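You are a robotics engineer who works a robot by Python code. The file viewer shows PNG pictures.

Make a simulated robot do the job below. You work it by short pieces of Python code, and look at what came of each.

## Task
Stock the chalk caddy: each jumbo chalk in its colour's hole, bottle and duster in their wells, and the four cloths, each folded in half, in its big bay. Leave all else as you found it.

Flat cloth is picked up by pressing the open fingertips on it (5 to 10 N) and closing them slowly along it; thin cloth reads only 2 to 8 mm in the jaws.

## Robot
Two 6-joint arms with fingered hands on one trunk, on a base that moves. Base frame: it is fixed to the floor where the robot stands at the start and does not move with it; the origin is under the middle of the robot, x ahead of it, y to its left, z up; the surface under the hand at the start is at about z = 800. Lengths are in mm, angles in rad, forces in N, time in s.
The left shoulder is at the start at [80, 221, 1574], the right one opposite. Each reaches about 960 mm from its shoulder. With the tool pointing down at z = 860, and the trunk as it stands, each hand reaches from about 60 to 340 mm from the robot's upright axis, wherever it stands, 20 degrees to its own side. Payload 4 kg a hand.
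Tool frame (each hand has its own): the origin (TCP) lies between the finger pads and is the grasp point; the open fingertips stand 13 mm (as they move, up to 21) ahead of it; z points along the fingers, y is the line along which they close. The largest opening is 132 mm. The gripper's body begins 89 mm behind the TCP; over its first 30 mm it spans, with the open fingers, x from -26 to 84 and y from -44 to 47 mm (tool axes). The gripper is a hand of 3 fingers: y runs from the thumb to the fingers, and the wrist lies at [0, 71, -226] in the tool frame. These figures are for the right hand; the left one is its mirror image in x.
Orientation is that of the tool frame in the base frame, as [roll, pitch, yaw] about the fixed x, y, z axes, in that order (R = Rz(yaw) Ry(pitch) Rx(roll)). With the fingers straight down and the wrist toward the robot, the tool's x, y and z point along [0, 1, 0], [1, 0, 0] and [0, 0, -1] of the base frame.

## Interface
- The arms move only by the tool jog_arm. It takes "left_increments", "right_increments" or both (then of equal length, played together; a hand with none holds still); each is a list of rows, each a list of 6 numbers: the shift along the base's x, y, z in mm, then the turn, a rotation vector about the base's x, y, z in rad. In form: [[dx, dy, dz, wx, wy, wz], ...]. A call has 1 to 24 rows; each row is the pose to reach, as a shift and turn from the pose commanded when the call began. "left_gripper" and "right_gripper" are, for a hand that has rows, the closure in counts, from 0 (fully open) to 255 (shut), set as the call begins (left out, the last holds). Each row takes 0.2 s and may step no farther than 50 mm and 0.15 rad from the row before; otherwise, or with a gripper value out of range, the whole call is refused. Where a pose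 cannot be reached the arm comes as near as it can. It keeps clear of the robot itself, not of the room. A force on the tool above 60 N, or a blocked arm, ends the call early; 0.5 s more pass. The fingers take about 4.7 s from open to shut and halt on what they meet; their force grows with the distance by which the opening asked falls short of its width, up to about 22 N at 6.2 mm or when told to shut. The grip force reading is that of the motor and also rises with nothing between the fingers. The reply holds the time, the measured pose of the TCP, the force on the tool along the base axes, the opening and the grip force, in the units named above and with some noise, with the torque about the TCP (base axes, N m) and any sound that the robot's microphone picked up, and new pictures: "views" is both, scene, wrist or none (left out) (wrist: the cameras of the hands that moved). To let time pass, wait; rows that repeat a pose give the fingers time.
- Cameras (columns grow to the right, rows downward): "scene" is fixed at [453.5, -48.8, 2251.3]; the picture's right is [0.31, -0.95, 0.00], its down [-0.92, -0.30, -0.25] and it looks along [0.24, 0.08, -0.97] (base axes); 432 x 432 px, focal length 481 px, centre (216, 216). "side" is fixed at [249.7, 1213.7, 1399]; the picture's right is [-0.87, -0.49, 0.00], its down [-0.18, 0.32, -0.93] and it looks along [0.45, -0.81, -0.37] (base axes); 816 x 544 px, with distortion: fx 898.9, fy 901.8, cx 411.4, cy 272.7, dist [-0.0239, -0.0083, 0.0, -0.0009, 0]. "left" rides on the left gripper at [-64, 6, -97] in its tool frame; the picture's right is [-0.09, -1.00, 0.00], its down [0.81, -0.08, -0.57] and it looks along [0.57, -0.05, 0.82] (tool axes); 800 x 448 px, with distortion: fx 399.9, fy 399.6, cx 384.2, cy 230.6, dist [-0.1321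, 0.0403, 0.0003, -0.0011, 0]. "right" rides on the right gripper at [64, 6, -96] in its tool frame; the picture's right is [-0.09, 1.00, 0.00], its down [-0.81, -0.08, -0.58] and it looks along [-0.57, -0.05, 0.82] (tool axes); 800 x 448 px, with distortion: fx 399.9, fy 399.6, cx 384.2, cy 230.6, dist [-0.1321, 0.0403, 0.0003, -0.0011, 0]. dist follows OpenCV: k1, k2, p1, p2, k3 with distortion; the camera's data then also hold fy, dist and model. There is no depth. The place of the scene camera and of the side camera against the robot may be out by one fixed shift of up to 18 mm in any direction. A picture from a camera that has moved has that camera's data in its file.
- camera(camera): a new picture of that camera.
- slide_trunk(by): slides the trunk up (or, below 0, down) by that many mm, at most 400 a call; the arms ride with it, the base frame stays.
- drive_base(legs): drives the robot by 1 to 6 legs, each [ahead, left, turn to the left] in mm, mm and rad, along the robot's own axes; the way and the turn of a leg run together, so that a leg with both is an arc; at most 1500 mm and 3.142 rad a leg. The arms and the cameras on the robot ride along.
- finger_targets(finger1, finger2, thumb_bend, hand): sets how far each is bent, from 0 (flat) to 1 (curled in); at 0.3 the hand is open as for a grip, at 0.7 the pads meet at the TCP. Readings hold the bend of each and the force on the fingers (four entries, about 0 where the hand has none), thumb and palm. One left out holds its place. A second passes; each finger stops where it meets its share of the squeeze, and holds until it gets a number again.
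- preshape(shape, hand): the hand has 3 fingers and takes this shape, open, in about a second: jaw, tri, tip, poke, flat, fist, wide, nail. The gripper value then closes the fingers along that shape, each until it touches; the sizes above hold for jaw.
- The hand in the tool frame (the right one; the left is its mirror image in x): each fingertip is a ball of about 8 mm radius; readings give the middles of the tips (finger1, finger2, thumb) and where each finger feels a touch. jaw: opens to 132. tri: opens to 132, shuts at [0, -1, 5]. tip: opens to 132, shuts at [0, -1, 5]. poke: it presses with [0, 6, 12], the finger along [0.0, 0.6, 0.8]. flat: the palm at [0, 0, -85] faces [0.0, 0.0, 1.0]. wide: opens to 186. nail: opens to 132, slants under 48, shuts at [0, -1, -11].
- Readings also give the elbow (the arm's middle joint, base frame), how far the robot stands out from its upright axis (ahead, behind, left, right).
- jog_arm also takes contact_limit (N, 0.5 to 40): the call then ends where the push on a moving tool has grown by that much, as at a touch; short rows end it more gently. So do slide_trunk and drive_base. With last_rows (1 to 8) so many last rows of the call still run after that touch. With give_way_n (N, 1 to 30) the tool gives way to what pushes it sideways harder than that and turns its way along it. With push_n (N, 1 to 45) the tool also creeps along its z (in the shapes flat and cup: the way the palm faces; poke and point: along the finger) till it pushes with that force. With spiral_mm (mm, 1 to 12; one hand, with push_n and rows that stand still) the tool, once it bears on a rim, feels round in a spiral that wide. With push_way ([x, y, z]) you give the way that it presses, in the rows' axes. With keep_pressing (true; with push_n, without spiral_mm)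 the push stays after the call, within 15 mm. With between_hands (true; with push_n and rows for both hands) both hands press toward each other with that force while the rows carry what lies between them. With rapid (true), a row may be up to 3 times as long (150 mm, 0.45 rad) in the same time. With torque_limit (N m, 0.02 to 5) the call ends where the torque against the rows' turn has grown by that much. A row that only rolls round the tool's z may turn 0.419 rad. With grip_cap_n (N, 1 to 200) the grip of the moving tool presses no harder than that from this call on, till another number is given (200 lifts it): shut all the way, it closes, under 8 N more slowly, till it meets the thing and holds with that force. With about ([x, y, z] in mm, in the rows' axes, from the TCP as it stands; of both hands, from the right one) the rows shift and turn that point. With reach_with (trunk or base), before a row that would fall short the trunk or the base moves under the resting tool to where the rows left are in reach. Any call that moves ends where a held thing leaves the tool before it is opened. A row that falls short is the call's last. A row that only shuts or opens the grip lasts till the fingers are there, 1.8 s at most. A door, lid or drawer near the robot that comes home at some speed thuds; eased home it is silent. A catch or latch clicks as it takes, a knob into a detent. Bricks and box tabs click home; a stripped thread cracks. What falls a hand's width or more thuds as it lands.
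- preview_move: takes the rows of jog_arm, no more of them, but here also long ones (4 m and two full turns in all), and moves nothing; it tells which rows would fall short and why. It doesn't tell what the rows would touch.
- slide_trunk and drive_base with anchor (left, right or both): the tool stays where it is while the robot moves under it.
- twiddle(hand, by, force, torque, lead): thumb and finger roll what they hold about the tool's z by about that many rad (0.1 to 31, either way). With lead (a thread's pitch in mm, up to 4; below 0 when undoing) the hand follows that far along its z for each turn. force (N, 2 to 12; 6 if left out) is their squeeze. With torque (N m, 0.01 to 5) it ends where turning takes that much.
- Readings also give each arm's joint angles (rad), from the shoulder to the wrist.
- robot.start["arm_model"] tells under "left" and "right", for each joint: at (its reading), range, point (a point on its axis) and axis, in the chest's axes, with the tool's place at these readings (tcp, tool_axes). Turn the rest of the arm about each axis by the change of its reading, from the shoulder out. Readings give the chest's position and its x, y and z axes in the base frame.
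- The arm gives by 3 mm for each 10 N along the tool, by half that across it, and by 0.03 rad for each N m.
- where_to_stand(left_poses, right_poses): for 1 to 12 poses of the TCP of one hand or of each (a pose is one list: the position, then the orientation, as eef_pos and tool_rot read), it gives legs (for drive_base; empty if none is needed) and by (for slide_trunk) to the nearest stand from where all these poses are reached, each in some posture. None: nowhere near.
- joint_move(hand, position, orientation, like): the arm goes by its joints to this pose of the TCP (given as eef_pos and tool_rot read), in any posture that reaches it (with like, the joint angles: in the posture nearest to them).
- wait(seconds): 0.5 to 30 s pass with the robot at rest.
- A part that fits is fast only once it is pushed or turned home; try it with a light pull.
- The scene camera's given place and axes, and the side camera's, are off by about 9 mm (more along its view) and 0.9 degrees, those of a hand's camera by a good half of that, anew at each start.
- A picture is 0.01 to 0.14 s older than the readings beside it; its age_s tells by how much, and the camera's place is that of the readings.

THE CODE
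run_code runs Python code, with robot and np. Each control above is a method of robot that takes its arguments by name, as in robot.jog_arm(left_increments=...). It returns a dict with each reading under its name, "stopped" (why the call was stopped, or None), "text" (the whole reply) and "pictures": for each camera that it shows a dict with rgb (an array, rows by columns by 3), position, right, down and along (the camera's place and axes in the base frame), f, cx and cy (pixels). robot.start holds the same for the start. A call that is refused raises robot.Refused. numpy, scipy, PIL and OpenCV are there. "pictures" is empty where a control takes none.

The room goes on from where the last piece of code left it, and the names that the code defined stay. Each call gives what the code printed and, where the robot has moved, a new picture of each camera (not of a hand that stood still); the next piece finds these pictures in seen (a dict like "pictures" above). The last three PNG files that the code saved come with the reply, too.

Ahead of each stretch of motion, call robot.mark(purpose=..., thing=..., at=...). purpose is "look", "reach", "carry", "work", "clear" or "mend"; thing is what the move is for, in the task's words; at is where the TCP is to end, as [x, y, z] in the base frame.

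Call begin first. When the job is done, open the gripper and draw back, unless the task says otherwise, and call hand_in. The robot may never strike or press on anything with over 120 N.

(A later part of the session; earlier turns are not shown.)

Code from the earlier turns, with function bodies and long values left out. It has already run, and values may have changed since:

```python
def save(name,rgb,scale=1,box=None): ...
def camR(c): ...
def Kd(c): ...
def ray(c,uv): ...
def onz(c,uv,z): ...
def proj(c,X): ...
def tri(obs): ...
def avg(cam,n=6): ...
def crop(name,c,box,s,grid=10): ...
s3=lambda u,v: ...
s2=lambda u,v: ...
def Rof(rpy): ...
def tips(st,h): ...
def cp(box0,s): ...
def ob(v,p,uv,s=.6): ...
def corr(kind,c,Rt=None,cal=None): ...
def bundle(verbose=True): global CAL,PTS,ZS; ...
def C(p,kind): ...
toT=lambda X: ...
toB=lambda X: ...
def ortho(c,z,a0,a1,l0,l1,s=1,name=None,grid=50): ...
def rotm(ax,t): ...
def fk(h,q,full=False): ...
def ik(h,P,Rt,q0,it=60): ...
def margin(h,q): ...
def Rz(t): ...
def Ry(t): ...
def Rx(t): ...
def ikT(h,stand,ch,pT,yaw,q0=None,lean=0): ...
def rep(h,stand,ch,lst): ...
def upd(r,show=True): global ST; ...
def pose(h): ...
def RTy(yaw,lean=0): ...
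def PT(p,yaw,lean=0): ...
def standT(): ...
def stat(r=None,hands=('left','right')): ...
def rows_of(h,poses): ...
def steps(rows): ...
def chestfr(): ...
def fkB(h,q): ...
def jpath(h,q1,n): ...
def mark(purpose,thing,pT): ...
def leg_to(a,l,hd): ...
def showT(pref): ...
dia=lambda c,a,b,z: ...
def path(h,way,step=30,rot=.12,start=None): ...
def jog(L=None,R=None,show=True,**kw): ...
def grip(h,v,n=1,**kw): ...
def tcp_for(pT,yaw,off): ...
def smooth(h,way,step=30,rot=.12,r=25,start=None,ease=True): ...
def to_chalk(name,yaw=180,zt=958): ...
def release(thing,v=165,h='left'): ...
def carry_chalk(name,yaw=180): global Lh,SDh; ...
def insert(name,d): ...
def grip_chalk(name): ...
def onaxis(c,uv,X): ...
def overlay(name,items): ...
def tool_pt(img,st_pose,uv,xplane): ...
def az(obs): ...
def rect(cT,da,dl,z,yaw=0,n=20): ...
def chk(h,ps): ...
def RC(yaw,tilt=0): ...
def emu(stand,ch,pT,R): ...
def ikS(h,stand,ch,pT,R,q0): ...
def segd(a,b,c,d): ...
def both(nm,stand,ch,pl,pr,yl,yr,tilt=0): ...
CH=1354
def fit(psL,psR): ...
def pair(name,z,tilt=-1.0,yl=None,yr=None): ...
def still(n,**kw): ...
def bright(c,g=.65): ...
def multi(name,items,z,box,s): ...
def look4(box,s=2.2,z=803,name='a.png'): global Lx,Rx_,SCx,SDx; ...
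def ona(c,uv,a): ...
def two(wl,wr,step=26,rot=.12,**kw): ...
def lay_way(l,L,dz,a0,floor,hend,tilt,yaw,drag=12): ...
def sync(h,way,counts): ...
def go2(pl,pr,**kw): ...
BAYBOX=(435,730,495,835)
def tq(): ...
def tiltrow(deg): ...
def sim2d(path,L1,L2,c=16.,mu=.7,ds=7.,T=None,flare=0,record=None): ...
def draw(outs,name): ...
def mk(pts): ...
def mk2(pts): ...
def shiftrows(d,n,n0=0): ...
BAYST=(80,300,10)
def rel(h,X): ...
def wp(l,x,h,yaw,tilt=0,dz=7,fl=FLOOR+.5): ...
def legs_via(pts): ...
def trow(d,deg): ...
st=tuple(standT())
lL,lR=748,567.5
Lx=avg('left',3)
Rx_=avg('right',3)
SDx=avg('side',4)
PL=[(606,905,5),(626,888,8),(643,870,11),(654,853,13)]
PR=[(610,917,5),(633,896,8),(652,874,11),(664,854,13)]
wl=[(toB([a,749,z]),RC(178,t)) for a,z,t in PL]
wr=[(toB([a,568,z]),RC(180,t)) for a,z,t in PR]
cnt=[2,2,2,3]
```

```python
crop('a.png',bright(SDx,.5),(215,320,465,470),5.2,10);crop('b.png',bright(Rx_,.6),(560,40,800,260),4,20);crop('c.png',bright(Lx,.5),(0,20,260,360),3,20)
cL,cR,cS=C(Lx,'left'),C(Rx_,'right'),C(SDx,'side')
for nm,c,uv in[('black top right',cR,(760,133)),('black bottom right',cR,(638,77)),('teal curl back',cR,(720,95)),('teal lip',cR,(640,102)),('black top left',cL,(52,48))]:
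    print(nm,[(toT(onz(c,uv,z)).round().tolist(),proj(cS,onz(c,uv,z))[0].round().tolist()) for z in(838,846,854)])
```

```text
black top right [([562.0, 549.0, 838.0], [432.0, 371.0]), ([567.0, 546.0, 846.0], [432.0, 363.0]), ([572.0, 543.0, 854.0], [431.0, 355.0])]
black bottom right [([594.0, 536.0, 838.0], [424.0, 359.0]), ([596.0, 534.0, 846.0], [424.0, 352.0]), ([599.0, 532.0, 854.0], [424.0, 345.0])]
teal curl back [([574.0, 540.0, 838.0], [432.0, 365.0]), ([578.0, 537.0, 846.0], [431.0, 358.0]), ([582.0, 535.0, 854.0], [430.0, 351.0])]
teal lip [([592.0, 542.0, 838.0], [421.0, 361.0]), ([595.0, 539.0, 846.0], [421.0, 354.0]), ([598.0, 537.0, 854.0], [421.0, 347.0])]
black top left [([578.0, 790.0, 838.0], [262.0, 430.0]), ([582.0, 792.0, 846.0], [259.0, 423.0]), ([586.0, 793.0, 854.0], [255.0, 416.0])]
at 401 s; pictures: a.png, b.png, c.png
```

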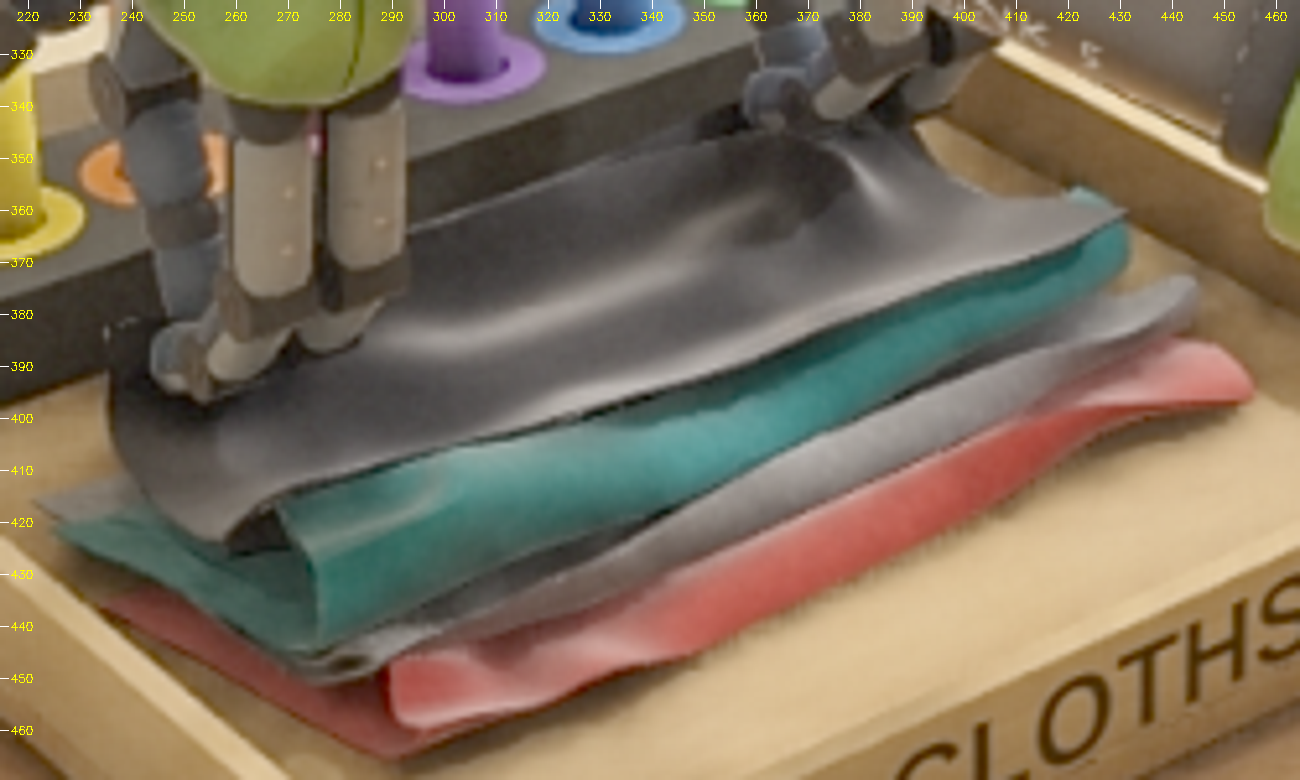

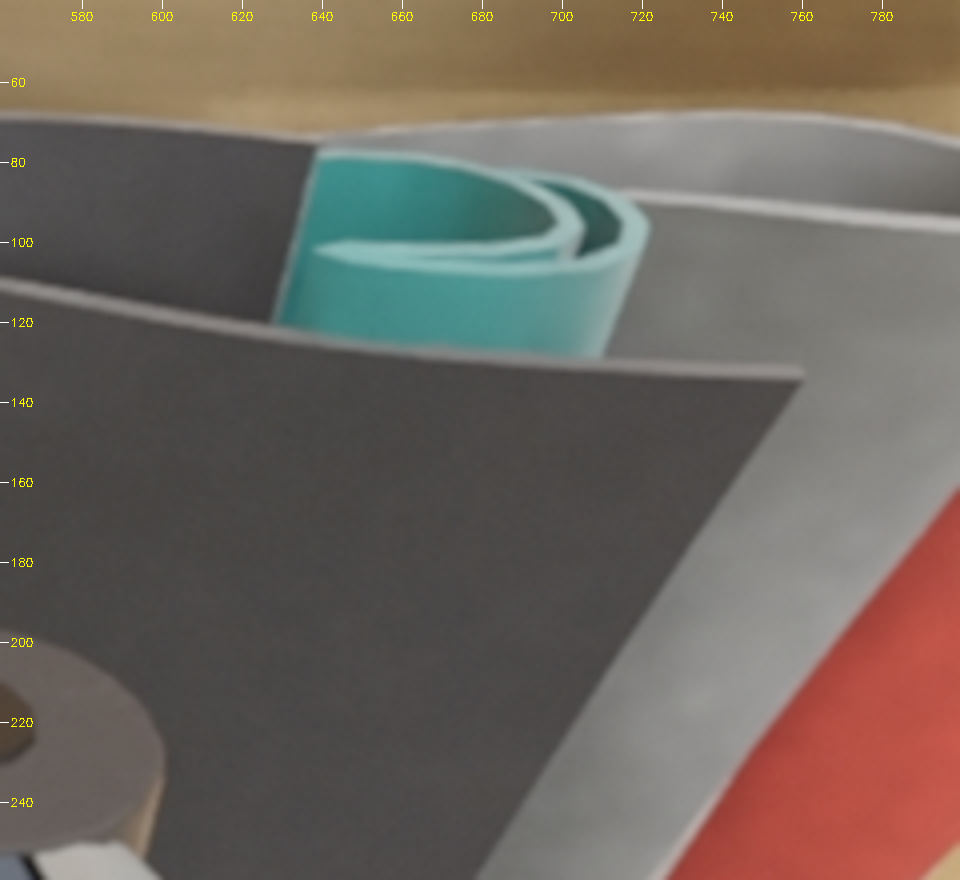

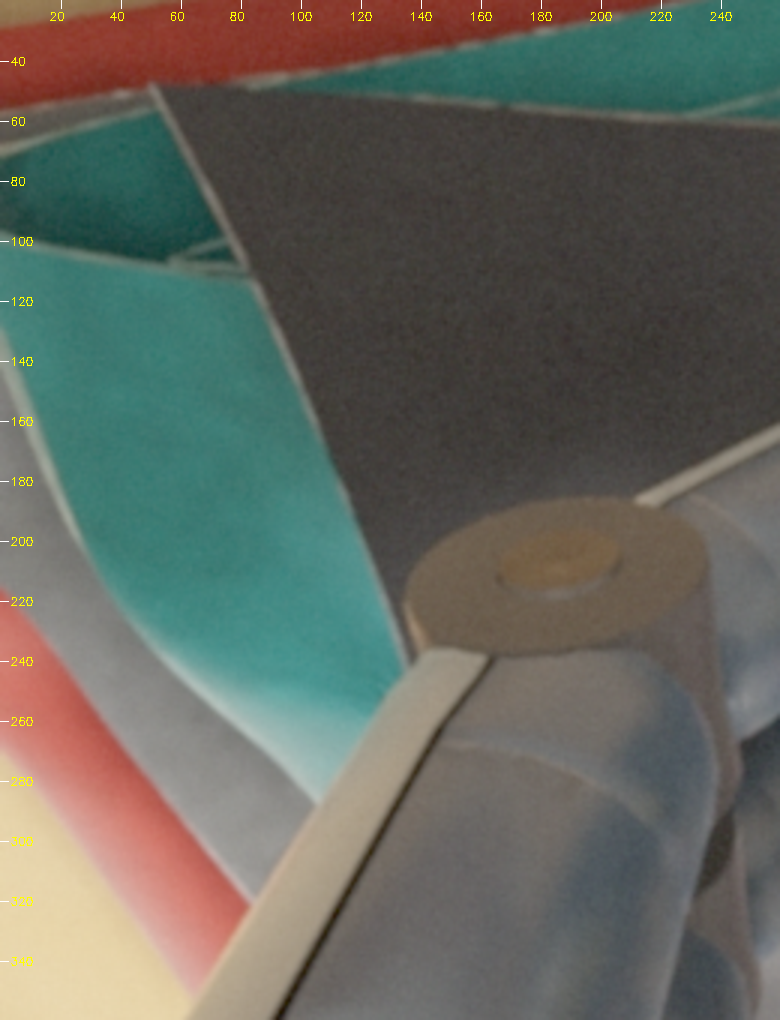

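```python
mark('mend','teal cloth',[530,568,998])
PL=[(650,880,10),(635,905,6),(612,925,2),(585,931,0),(550,929,0),(515,931,0),(500,955,0),(520,995,0)]
PR=[(660,885,10),(643,915,6),(616,938,2),(585,946,0),(550,944,0),(515,945,0),(500,968,0),(520,1003,0)]
wl=[(toB([a,749,z]),RC(178,t)) for a,z,t in PL];wr=[(toB([a,568.3,z]),RC(180,t)) for a,z,t in PR]
cnt=[2,2,2,2,3,3,2,3]
r=go2(sync('left',wl,cnt),sync('right',wr,cnt));tq()
look4(BAYBOX,s=2.0,z=830)
crop('b.png',bright(SDx,.55),(200,260,480,480),4,20)
```

```text
t 406.1 stopped: None stand [ 75.  302.   10.7] chest 1354.3
  left T [520.1 748.8 995.7] yaw 178.2 z [0.0, -0.004, -1.0] F [-0.3  0.4  0.2] open 2.9 grip 22.0 q [ 0.39  0.26  2.11  0.38 -1.76  2.73]
  right T [ 520.4  568.4 1003. ] yaw -179.8 z [0.0, -0.004, -1.0] F [ 0.5 -0.5 -0.1] open 0.0 grip 22.1 q [-0.89  0.56  1.64 -0.62 -1.78 -2.33]
   left F [-0.3  0.4  0.2] M [-0.1  -0.02 -0.01] centre of press (a,l) mm [  34. -201.]
   right F [ 0.5 -0.5 -0.1] M [0.1  0.1  0.02] centre of press (a,l) mm [-204.  201.]
at 408 s; pictures: scene, right, left, side, a.png, b.png
```

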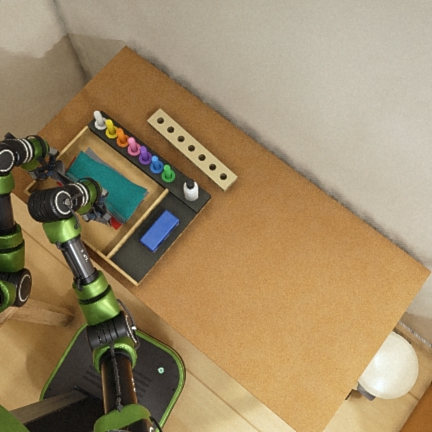

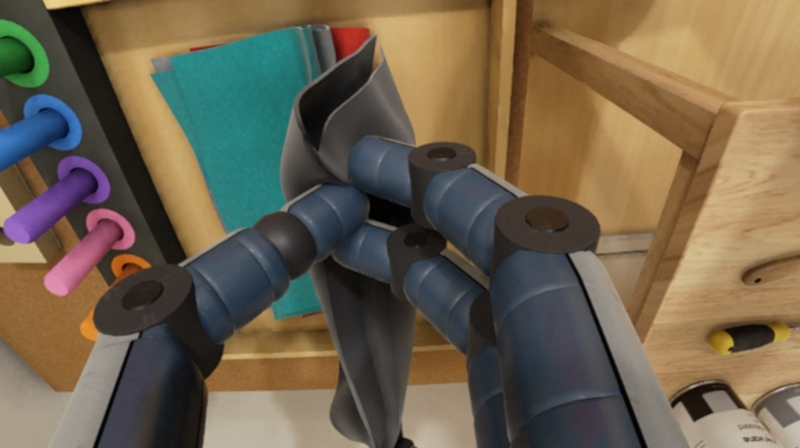

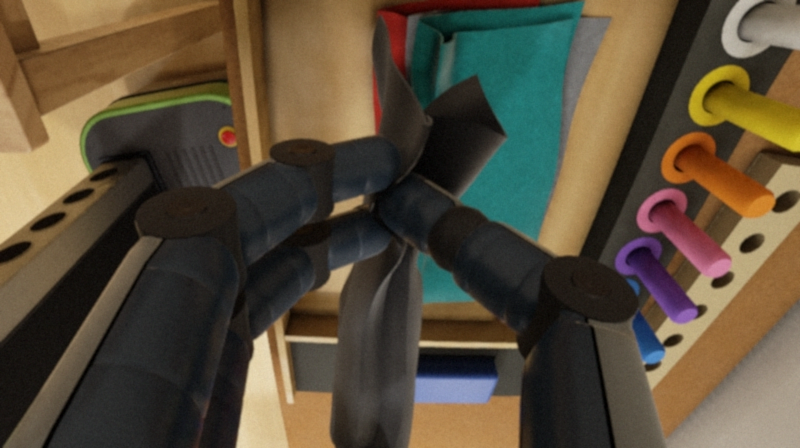

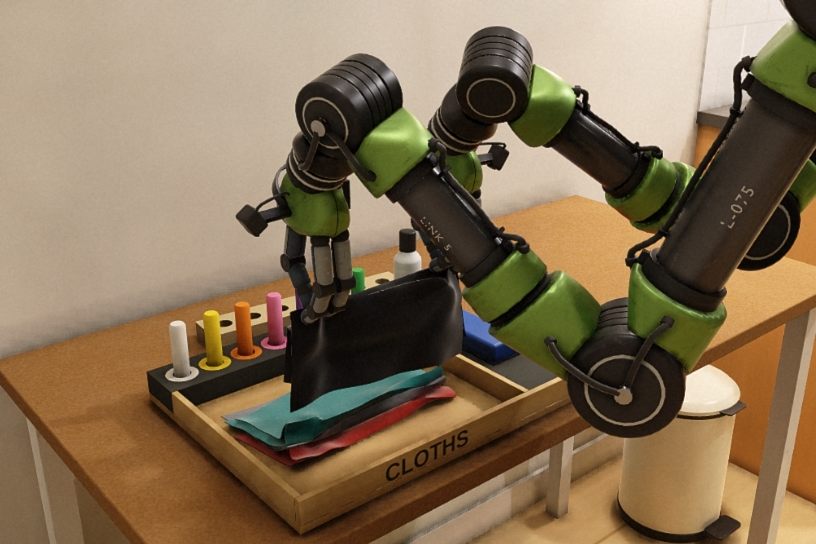

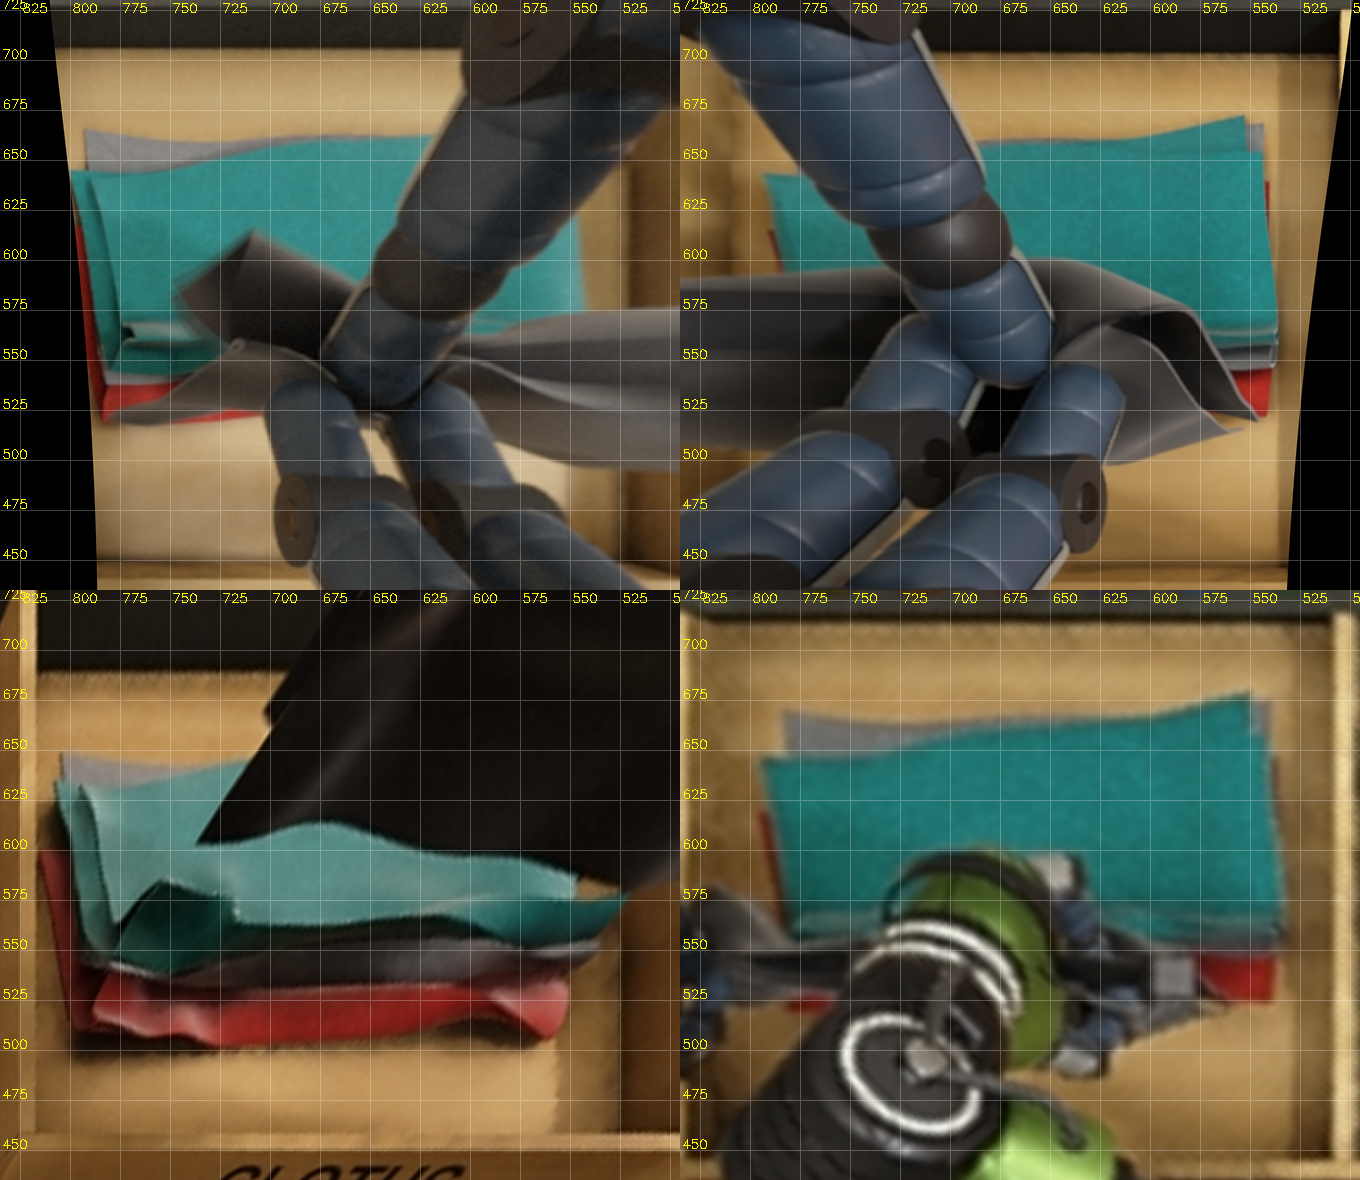

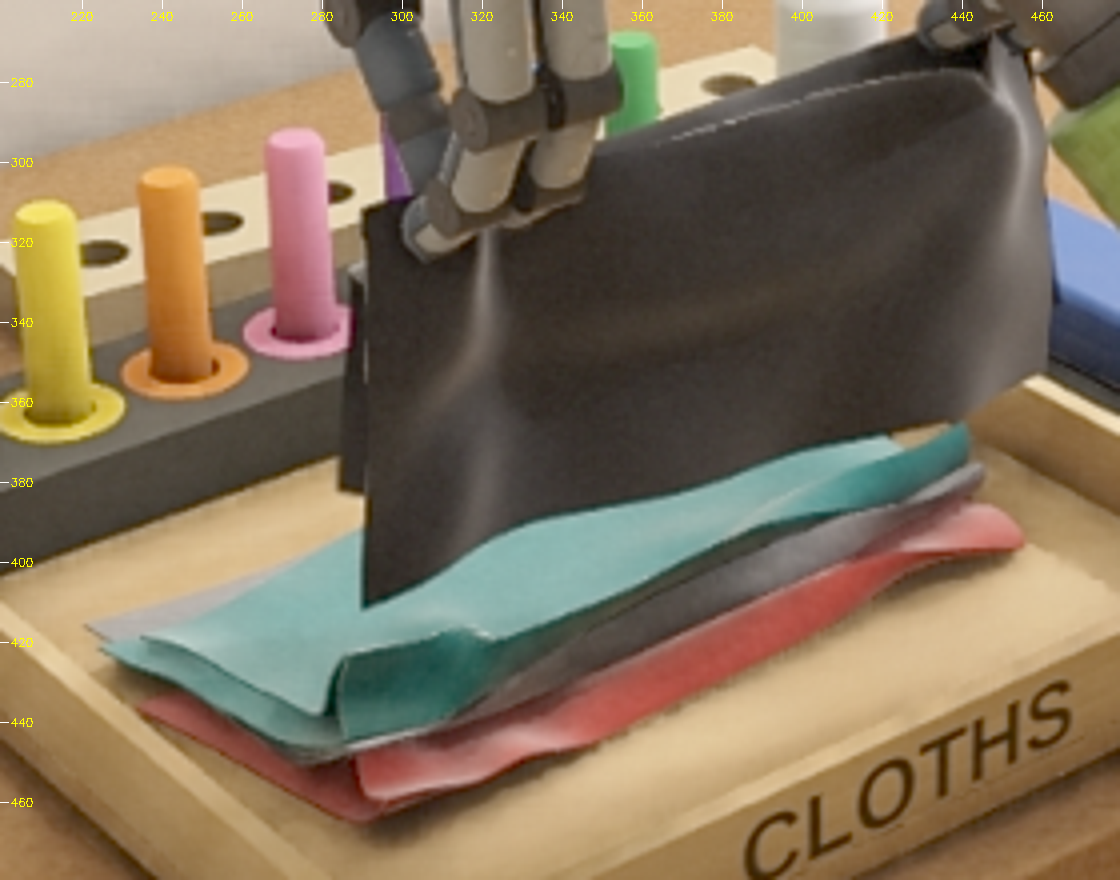

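```python
mark('carry','black cloth',[536,568,858])
PL=[(610,975,0),(655,950,0),(658,933,0),(638,925,0),(618,914,2),(598,901,5),(578,887,8),(561,874,11),(548,865,14)]
PR=[(612,984,0),(660,960,0),(664,944,0),(643,935,0),(622,922,2),(600,906,5),(578,889,8),(557,872,11),(538,860,14)]
wl=[(toB([a,749,z]),RC(178,t)) for a,z,t in PL];wr=[(toB([a,568,z]),RC(180,t)) for a,z,t in PR]
cnt=[4,3,2,2,2,2,2,2,2]
r=go2(sync('left',wl,cnt),sync('right',wr,cnt));tq()
look4(BAYBOX,s=2.0,z=832)
crop('b.png',bright(Lx,.5),(240,0,700,448),2.2,20);crop('c.png',bright(SDx,.5),(215,320,465,470),5.2,10)
```

```text
t 412.8 stopped: None stand [ 75.  302.   10.7] chest 1354.4
  left T [547.5 748.1 865.1] yaw 178.1 z [0.24, -0.008, -0.971] F [-0.   0.4  0.4] open 2.9 grip 21.8 q [ 0.42  0.02  1.92  0.56 -1.17  2.48]
  right T [538.2 567.3 860. ] yaw 179.9 z [0.242, 0.002, -0.97] F [ 0.8 -0.8 -0.6] open 0.0 grip 21.7 q [-0.95  0.38  1.43 -0.84 -1.37 -2.02]
   left F [-0.   0.4  0.4] M [-0.11  0.03 -0.02] centre of press (a,l) mm [ -67. -218.]
   right F [ 0.8 -0.8 -0.6] M [0.14 0.12 0.06] centre of press (a,l) mm [-233.  275.]
at 415 s; pictures: scene, right, left, side, a.png, b.png, c.png
```

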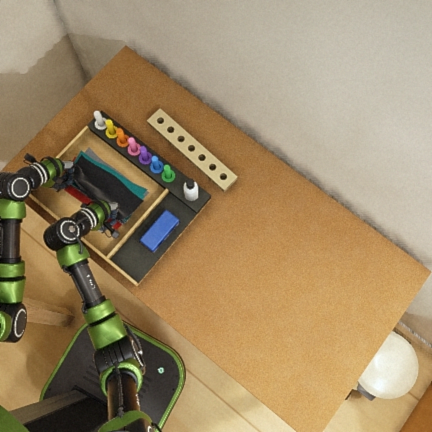

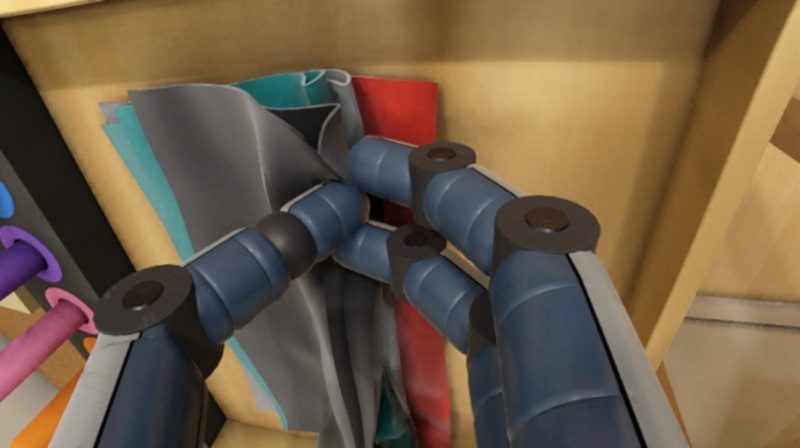

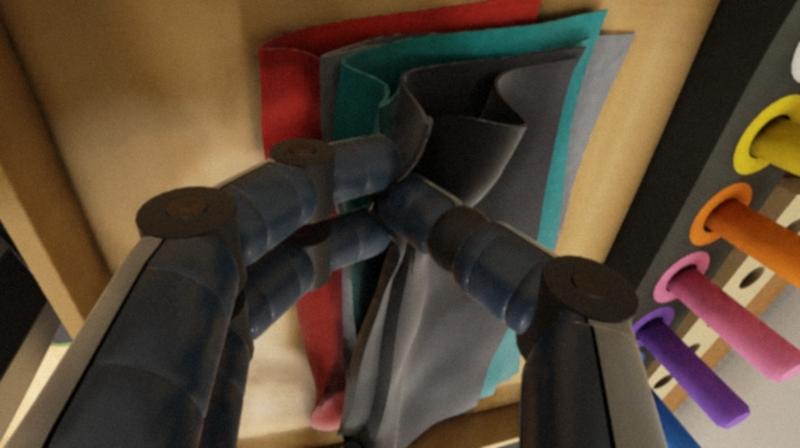

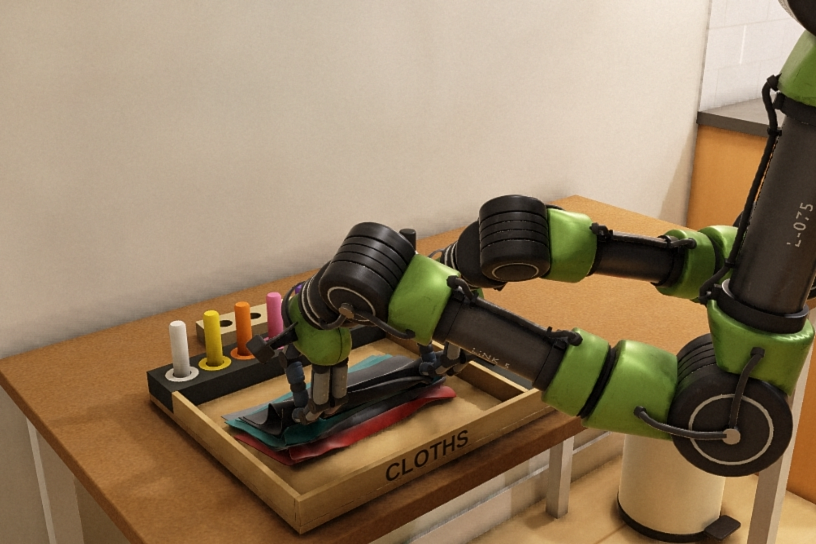

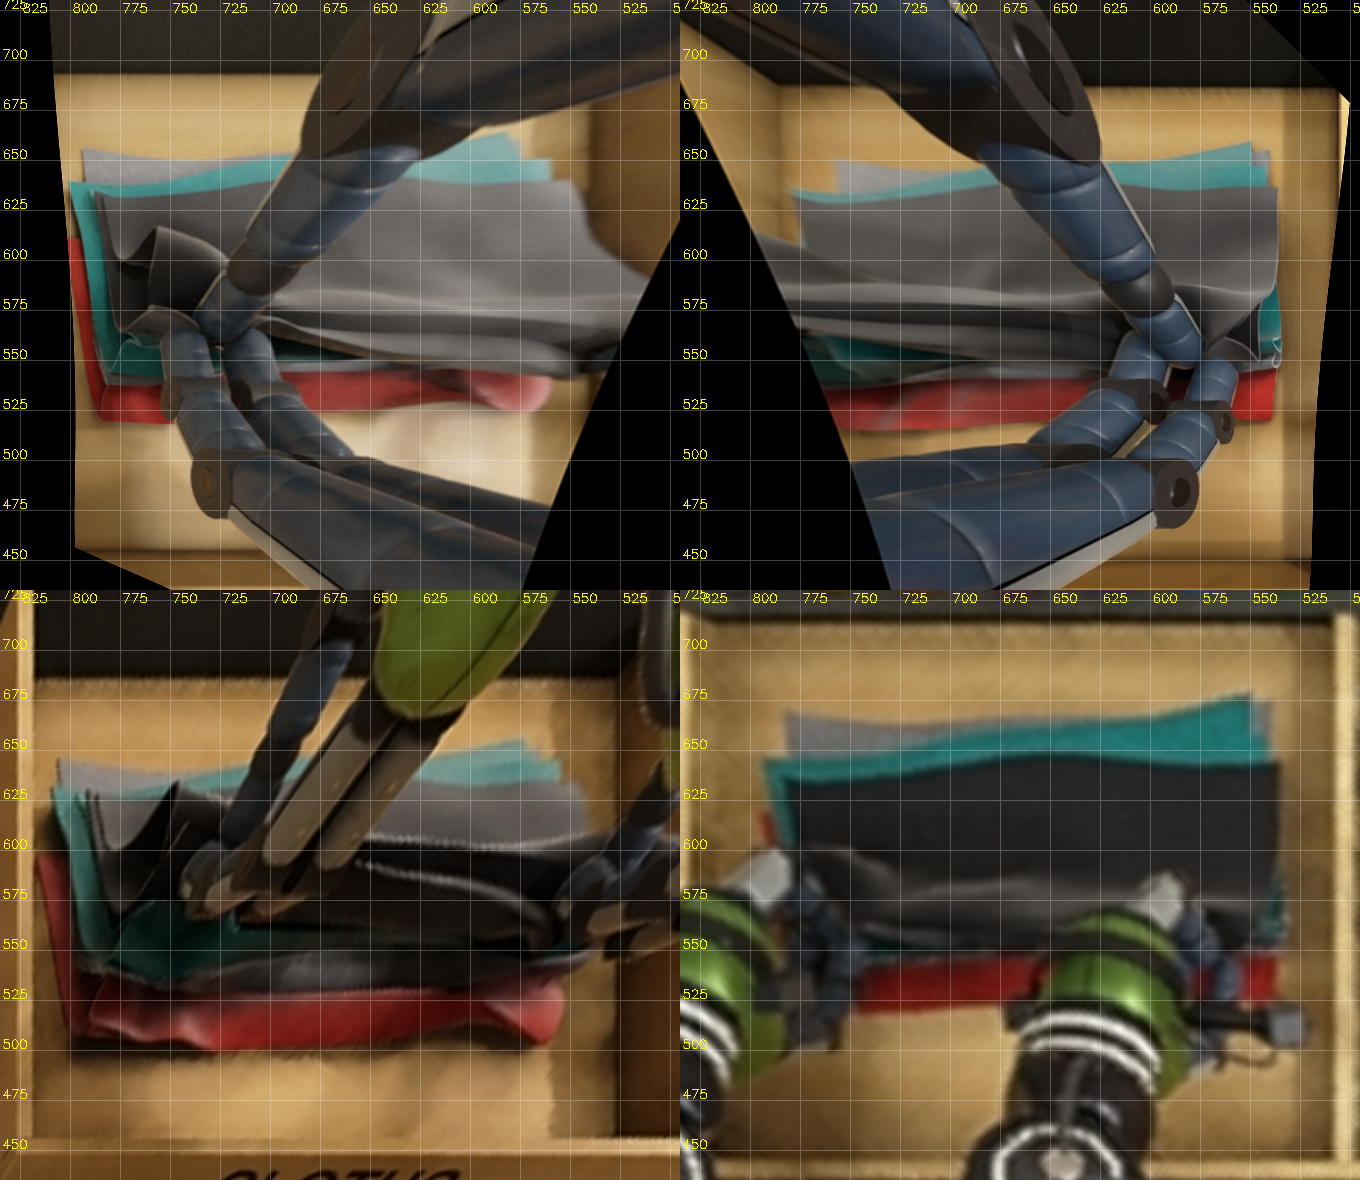

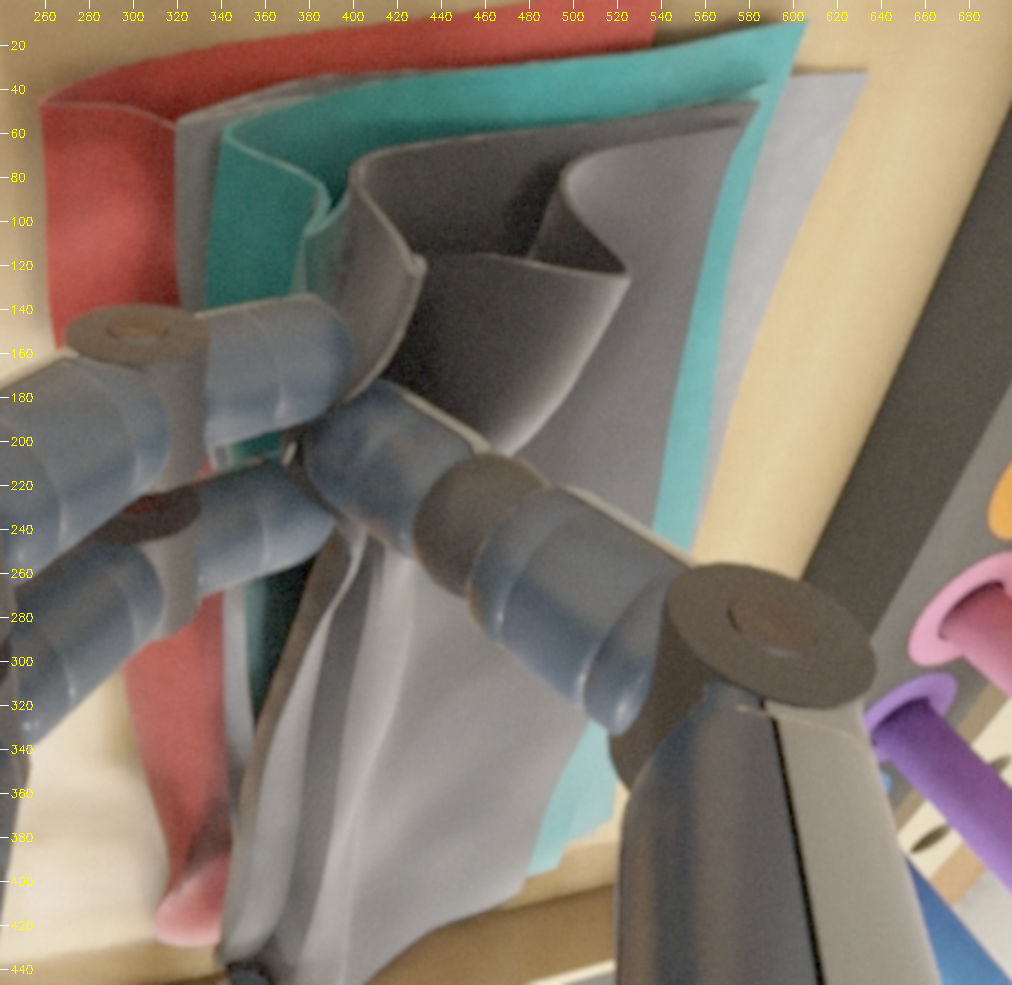

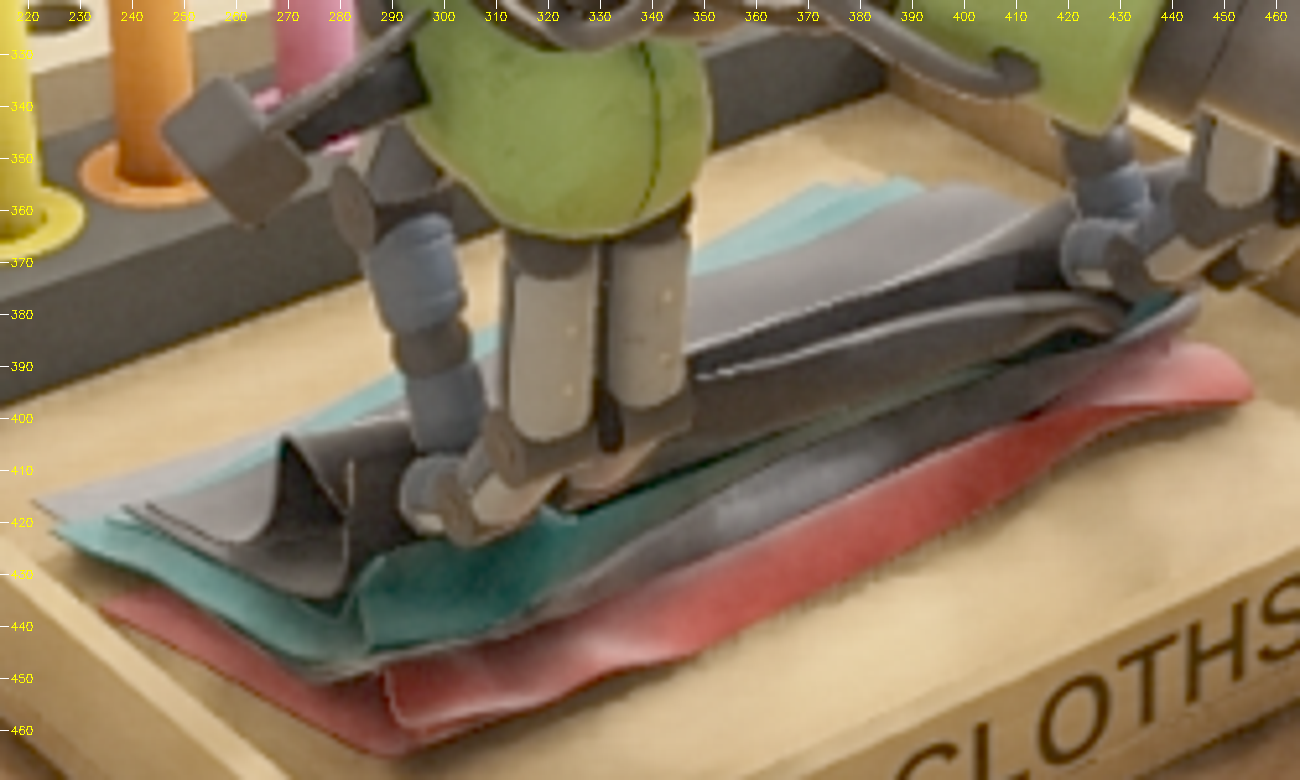

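```python
wl=[(toB([535,749,863]),RC(178,16)),(toB([523,749,859]),RC(178,18))]
wr=[(toB([528,568,857]),RC(180,16)),(toB([518,568,852]),RC(180,18))]
r=go2(sync('left',wl,[2,2]),sync('right',wr,[2,2]));tq()
look4(BAYBOX,s=2.0,z=836)
crop('b.png',bright(Lx,.5),(240,0,700,448),2.2,20);crop('c.png',bright(SDx,.5),(215,320,465,470),5.2,10)
```

```text
t 419.6 stopped: None stand [ 75.  302.   10.7] chest 1354.4
  left T [523.3 749.6 858.5] yaw 178.1 z [0.312, -0.012, -0.95] F [-0.4 -0.6  0. ] open 2.9 grip 22.4 q [ 0.49 -0.07  1.96  0.67 -1.11  2.38]
  right T [517.5 568.1 851.4] yaw 180.0 z [0.309, -0.002, -0.951] F [ 0.7  0.3 -1.1] open 0.0 grip 22.1 q [-1.01  0.34  1.44 -0.94 -1.37 -1.95]
   left F [-0.4 -0.6  0. ] M [ 0.01 -0.03  0.01] centre of press (a,l) mm [56. 21.]
   right F [ 0.7  0.3 -1.1] M [0.03 0.04 0.02] centre of press (a,l) mm [-84.  54.]
at 422 s; pictures: scene, right, left, side, a.png, b.png, c.png
```

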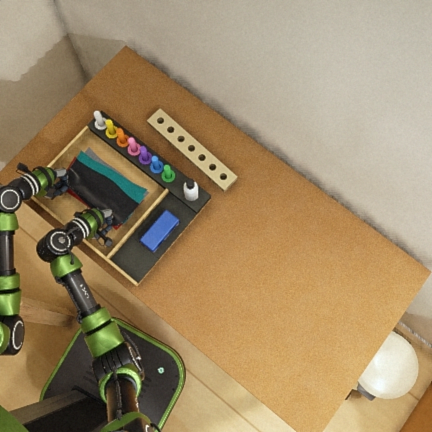

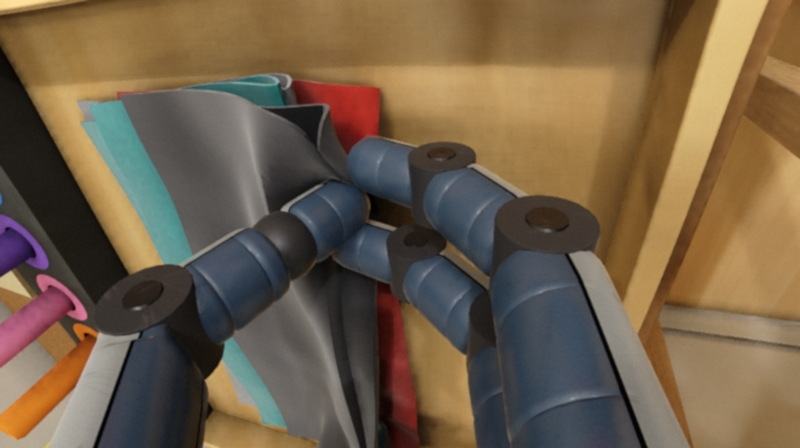

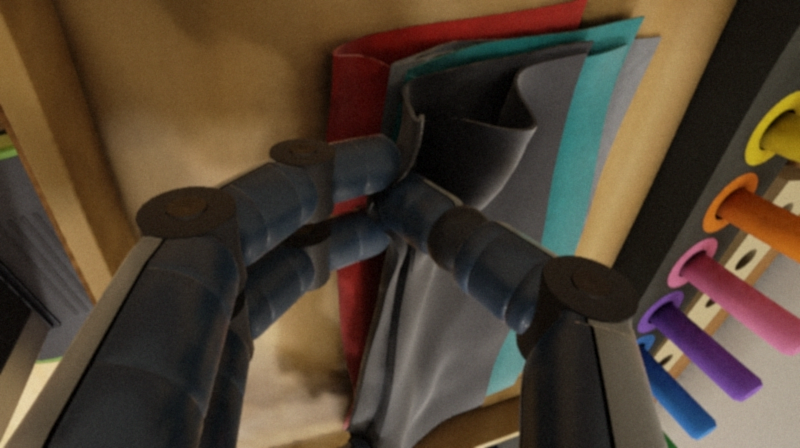

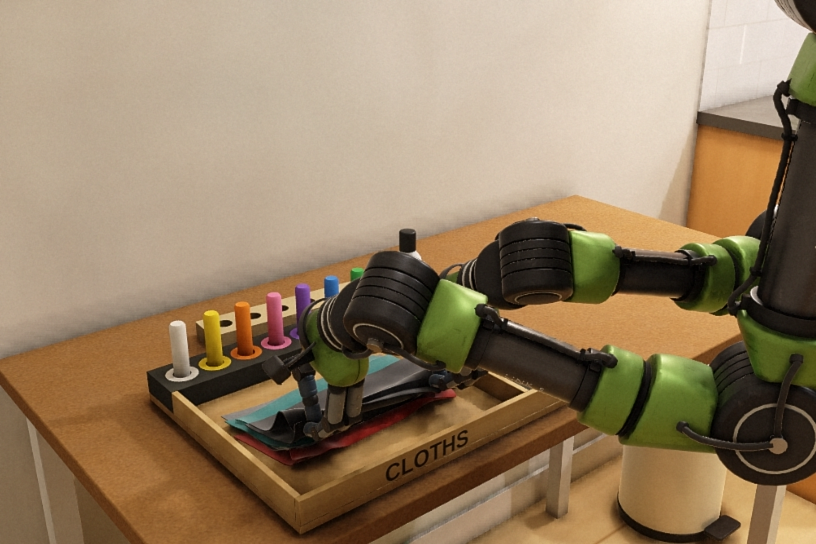

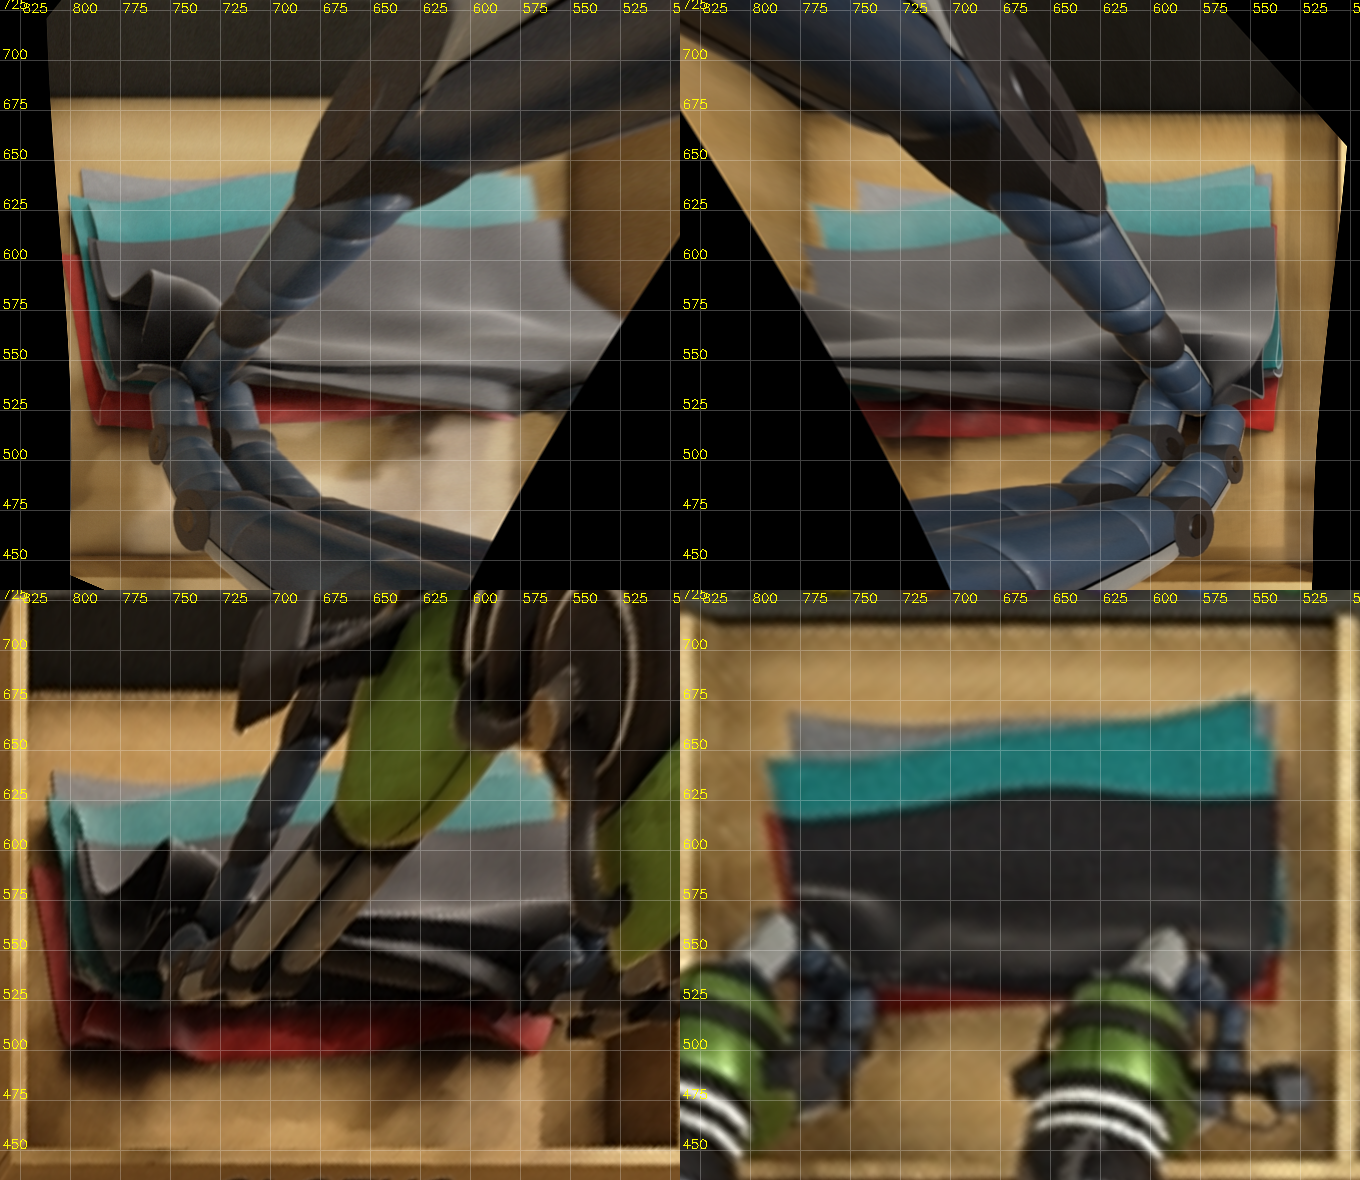

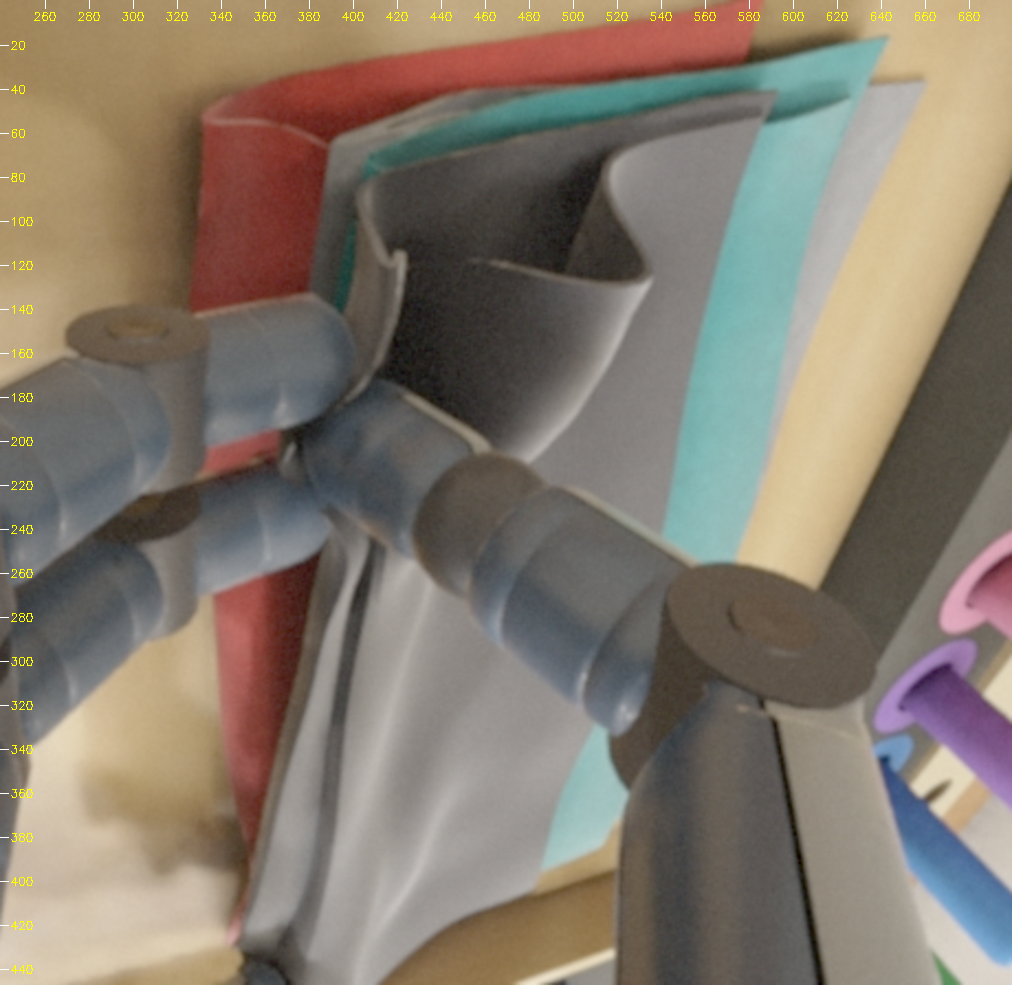

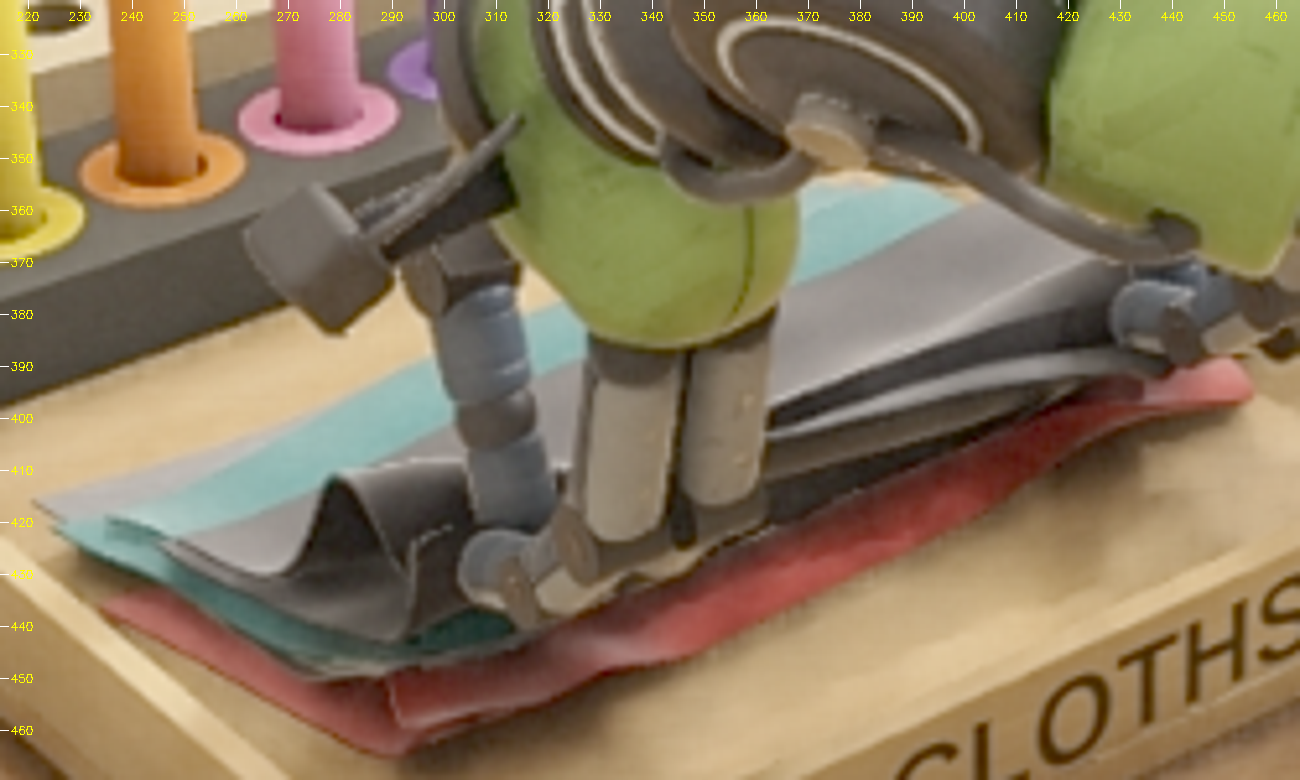

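```python
mark('clear','black cloth',[505,660,960])
r=still(4,left_gripper=200,right_gripper=200)
print(r['stopped']); stat()
look4(BAYBOX,s=2,z=836)
```

```text
t 423.2 stopped: None stand [ 75.  302.   10.7] chest 1354.3
  left T [523.4 749.7 858.4] yaw 178.2 z [0.312, -0.012, -0.95] F [-0.2 -0.2  0.1] open 27.8 grip 0.1 q [ 0.49 -0.07  1.96  0.67 -1.12  2.38]
  right T [517.9 568.4 851.6] yaw 180.0 z [0.308, -0.002, -0.952] F [ 0.7 -1.  -1. ] open 28.4 grip 0.1 q [-1.01  0.34  1.44 -0.94 -1.37 -1.95]
   left [[-12.0, 22.0, 4.2], [12.2, 21.9, 5.8], [0.0, -23.2, 4.0]] [0.1, 0.0, 0.1, 0.0, 0.0, 0.1]
   right [[11.5, 22.2, 5.3], [-12.4, 21.8, 5.1], [-0.1, -24.0, 4.0]] [0.0, 0.0, 0.0, 0.0, 0.0, 0.0]
None
t 423.2 stopped: None stand [ 75.  302.   10.7] chest 1354.3
  left T [523.4 749.7 858.4] yaw 178.2 z [0.312, -0.012, -0.95] F [-0.2 -0.2  0.1] open 27.8 grip 0.1 q [ 0.49 -0.07  1.96  0.67 -1.12  2.38]
  right T [517.9 568.4 851.6] yaw 180.0 z [0.308, -0.002, -0.952] F [ 0.7 -1.  -1. ] open 28.4 grip 0.1 q [-1.01  0.34  1.44 -0.94 -1.37 -1.95]
at 423 s; pictures: scene, right, left, side, a.png
```

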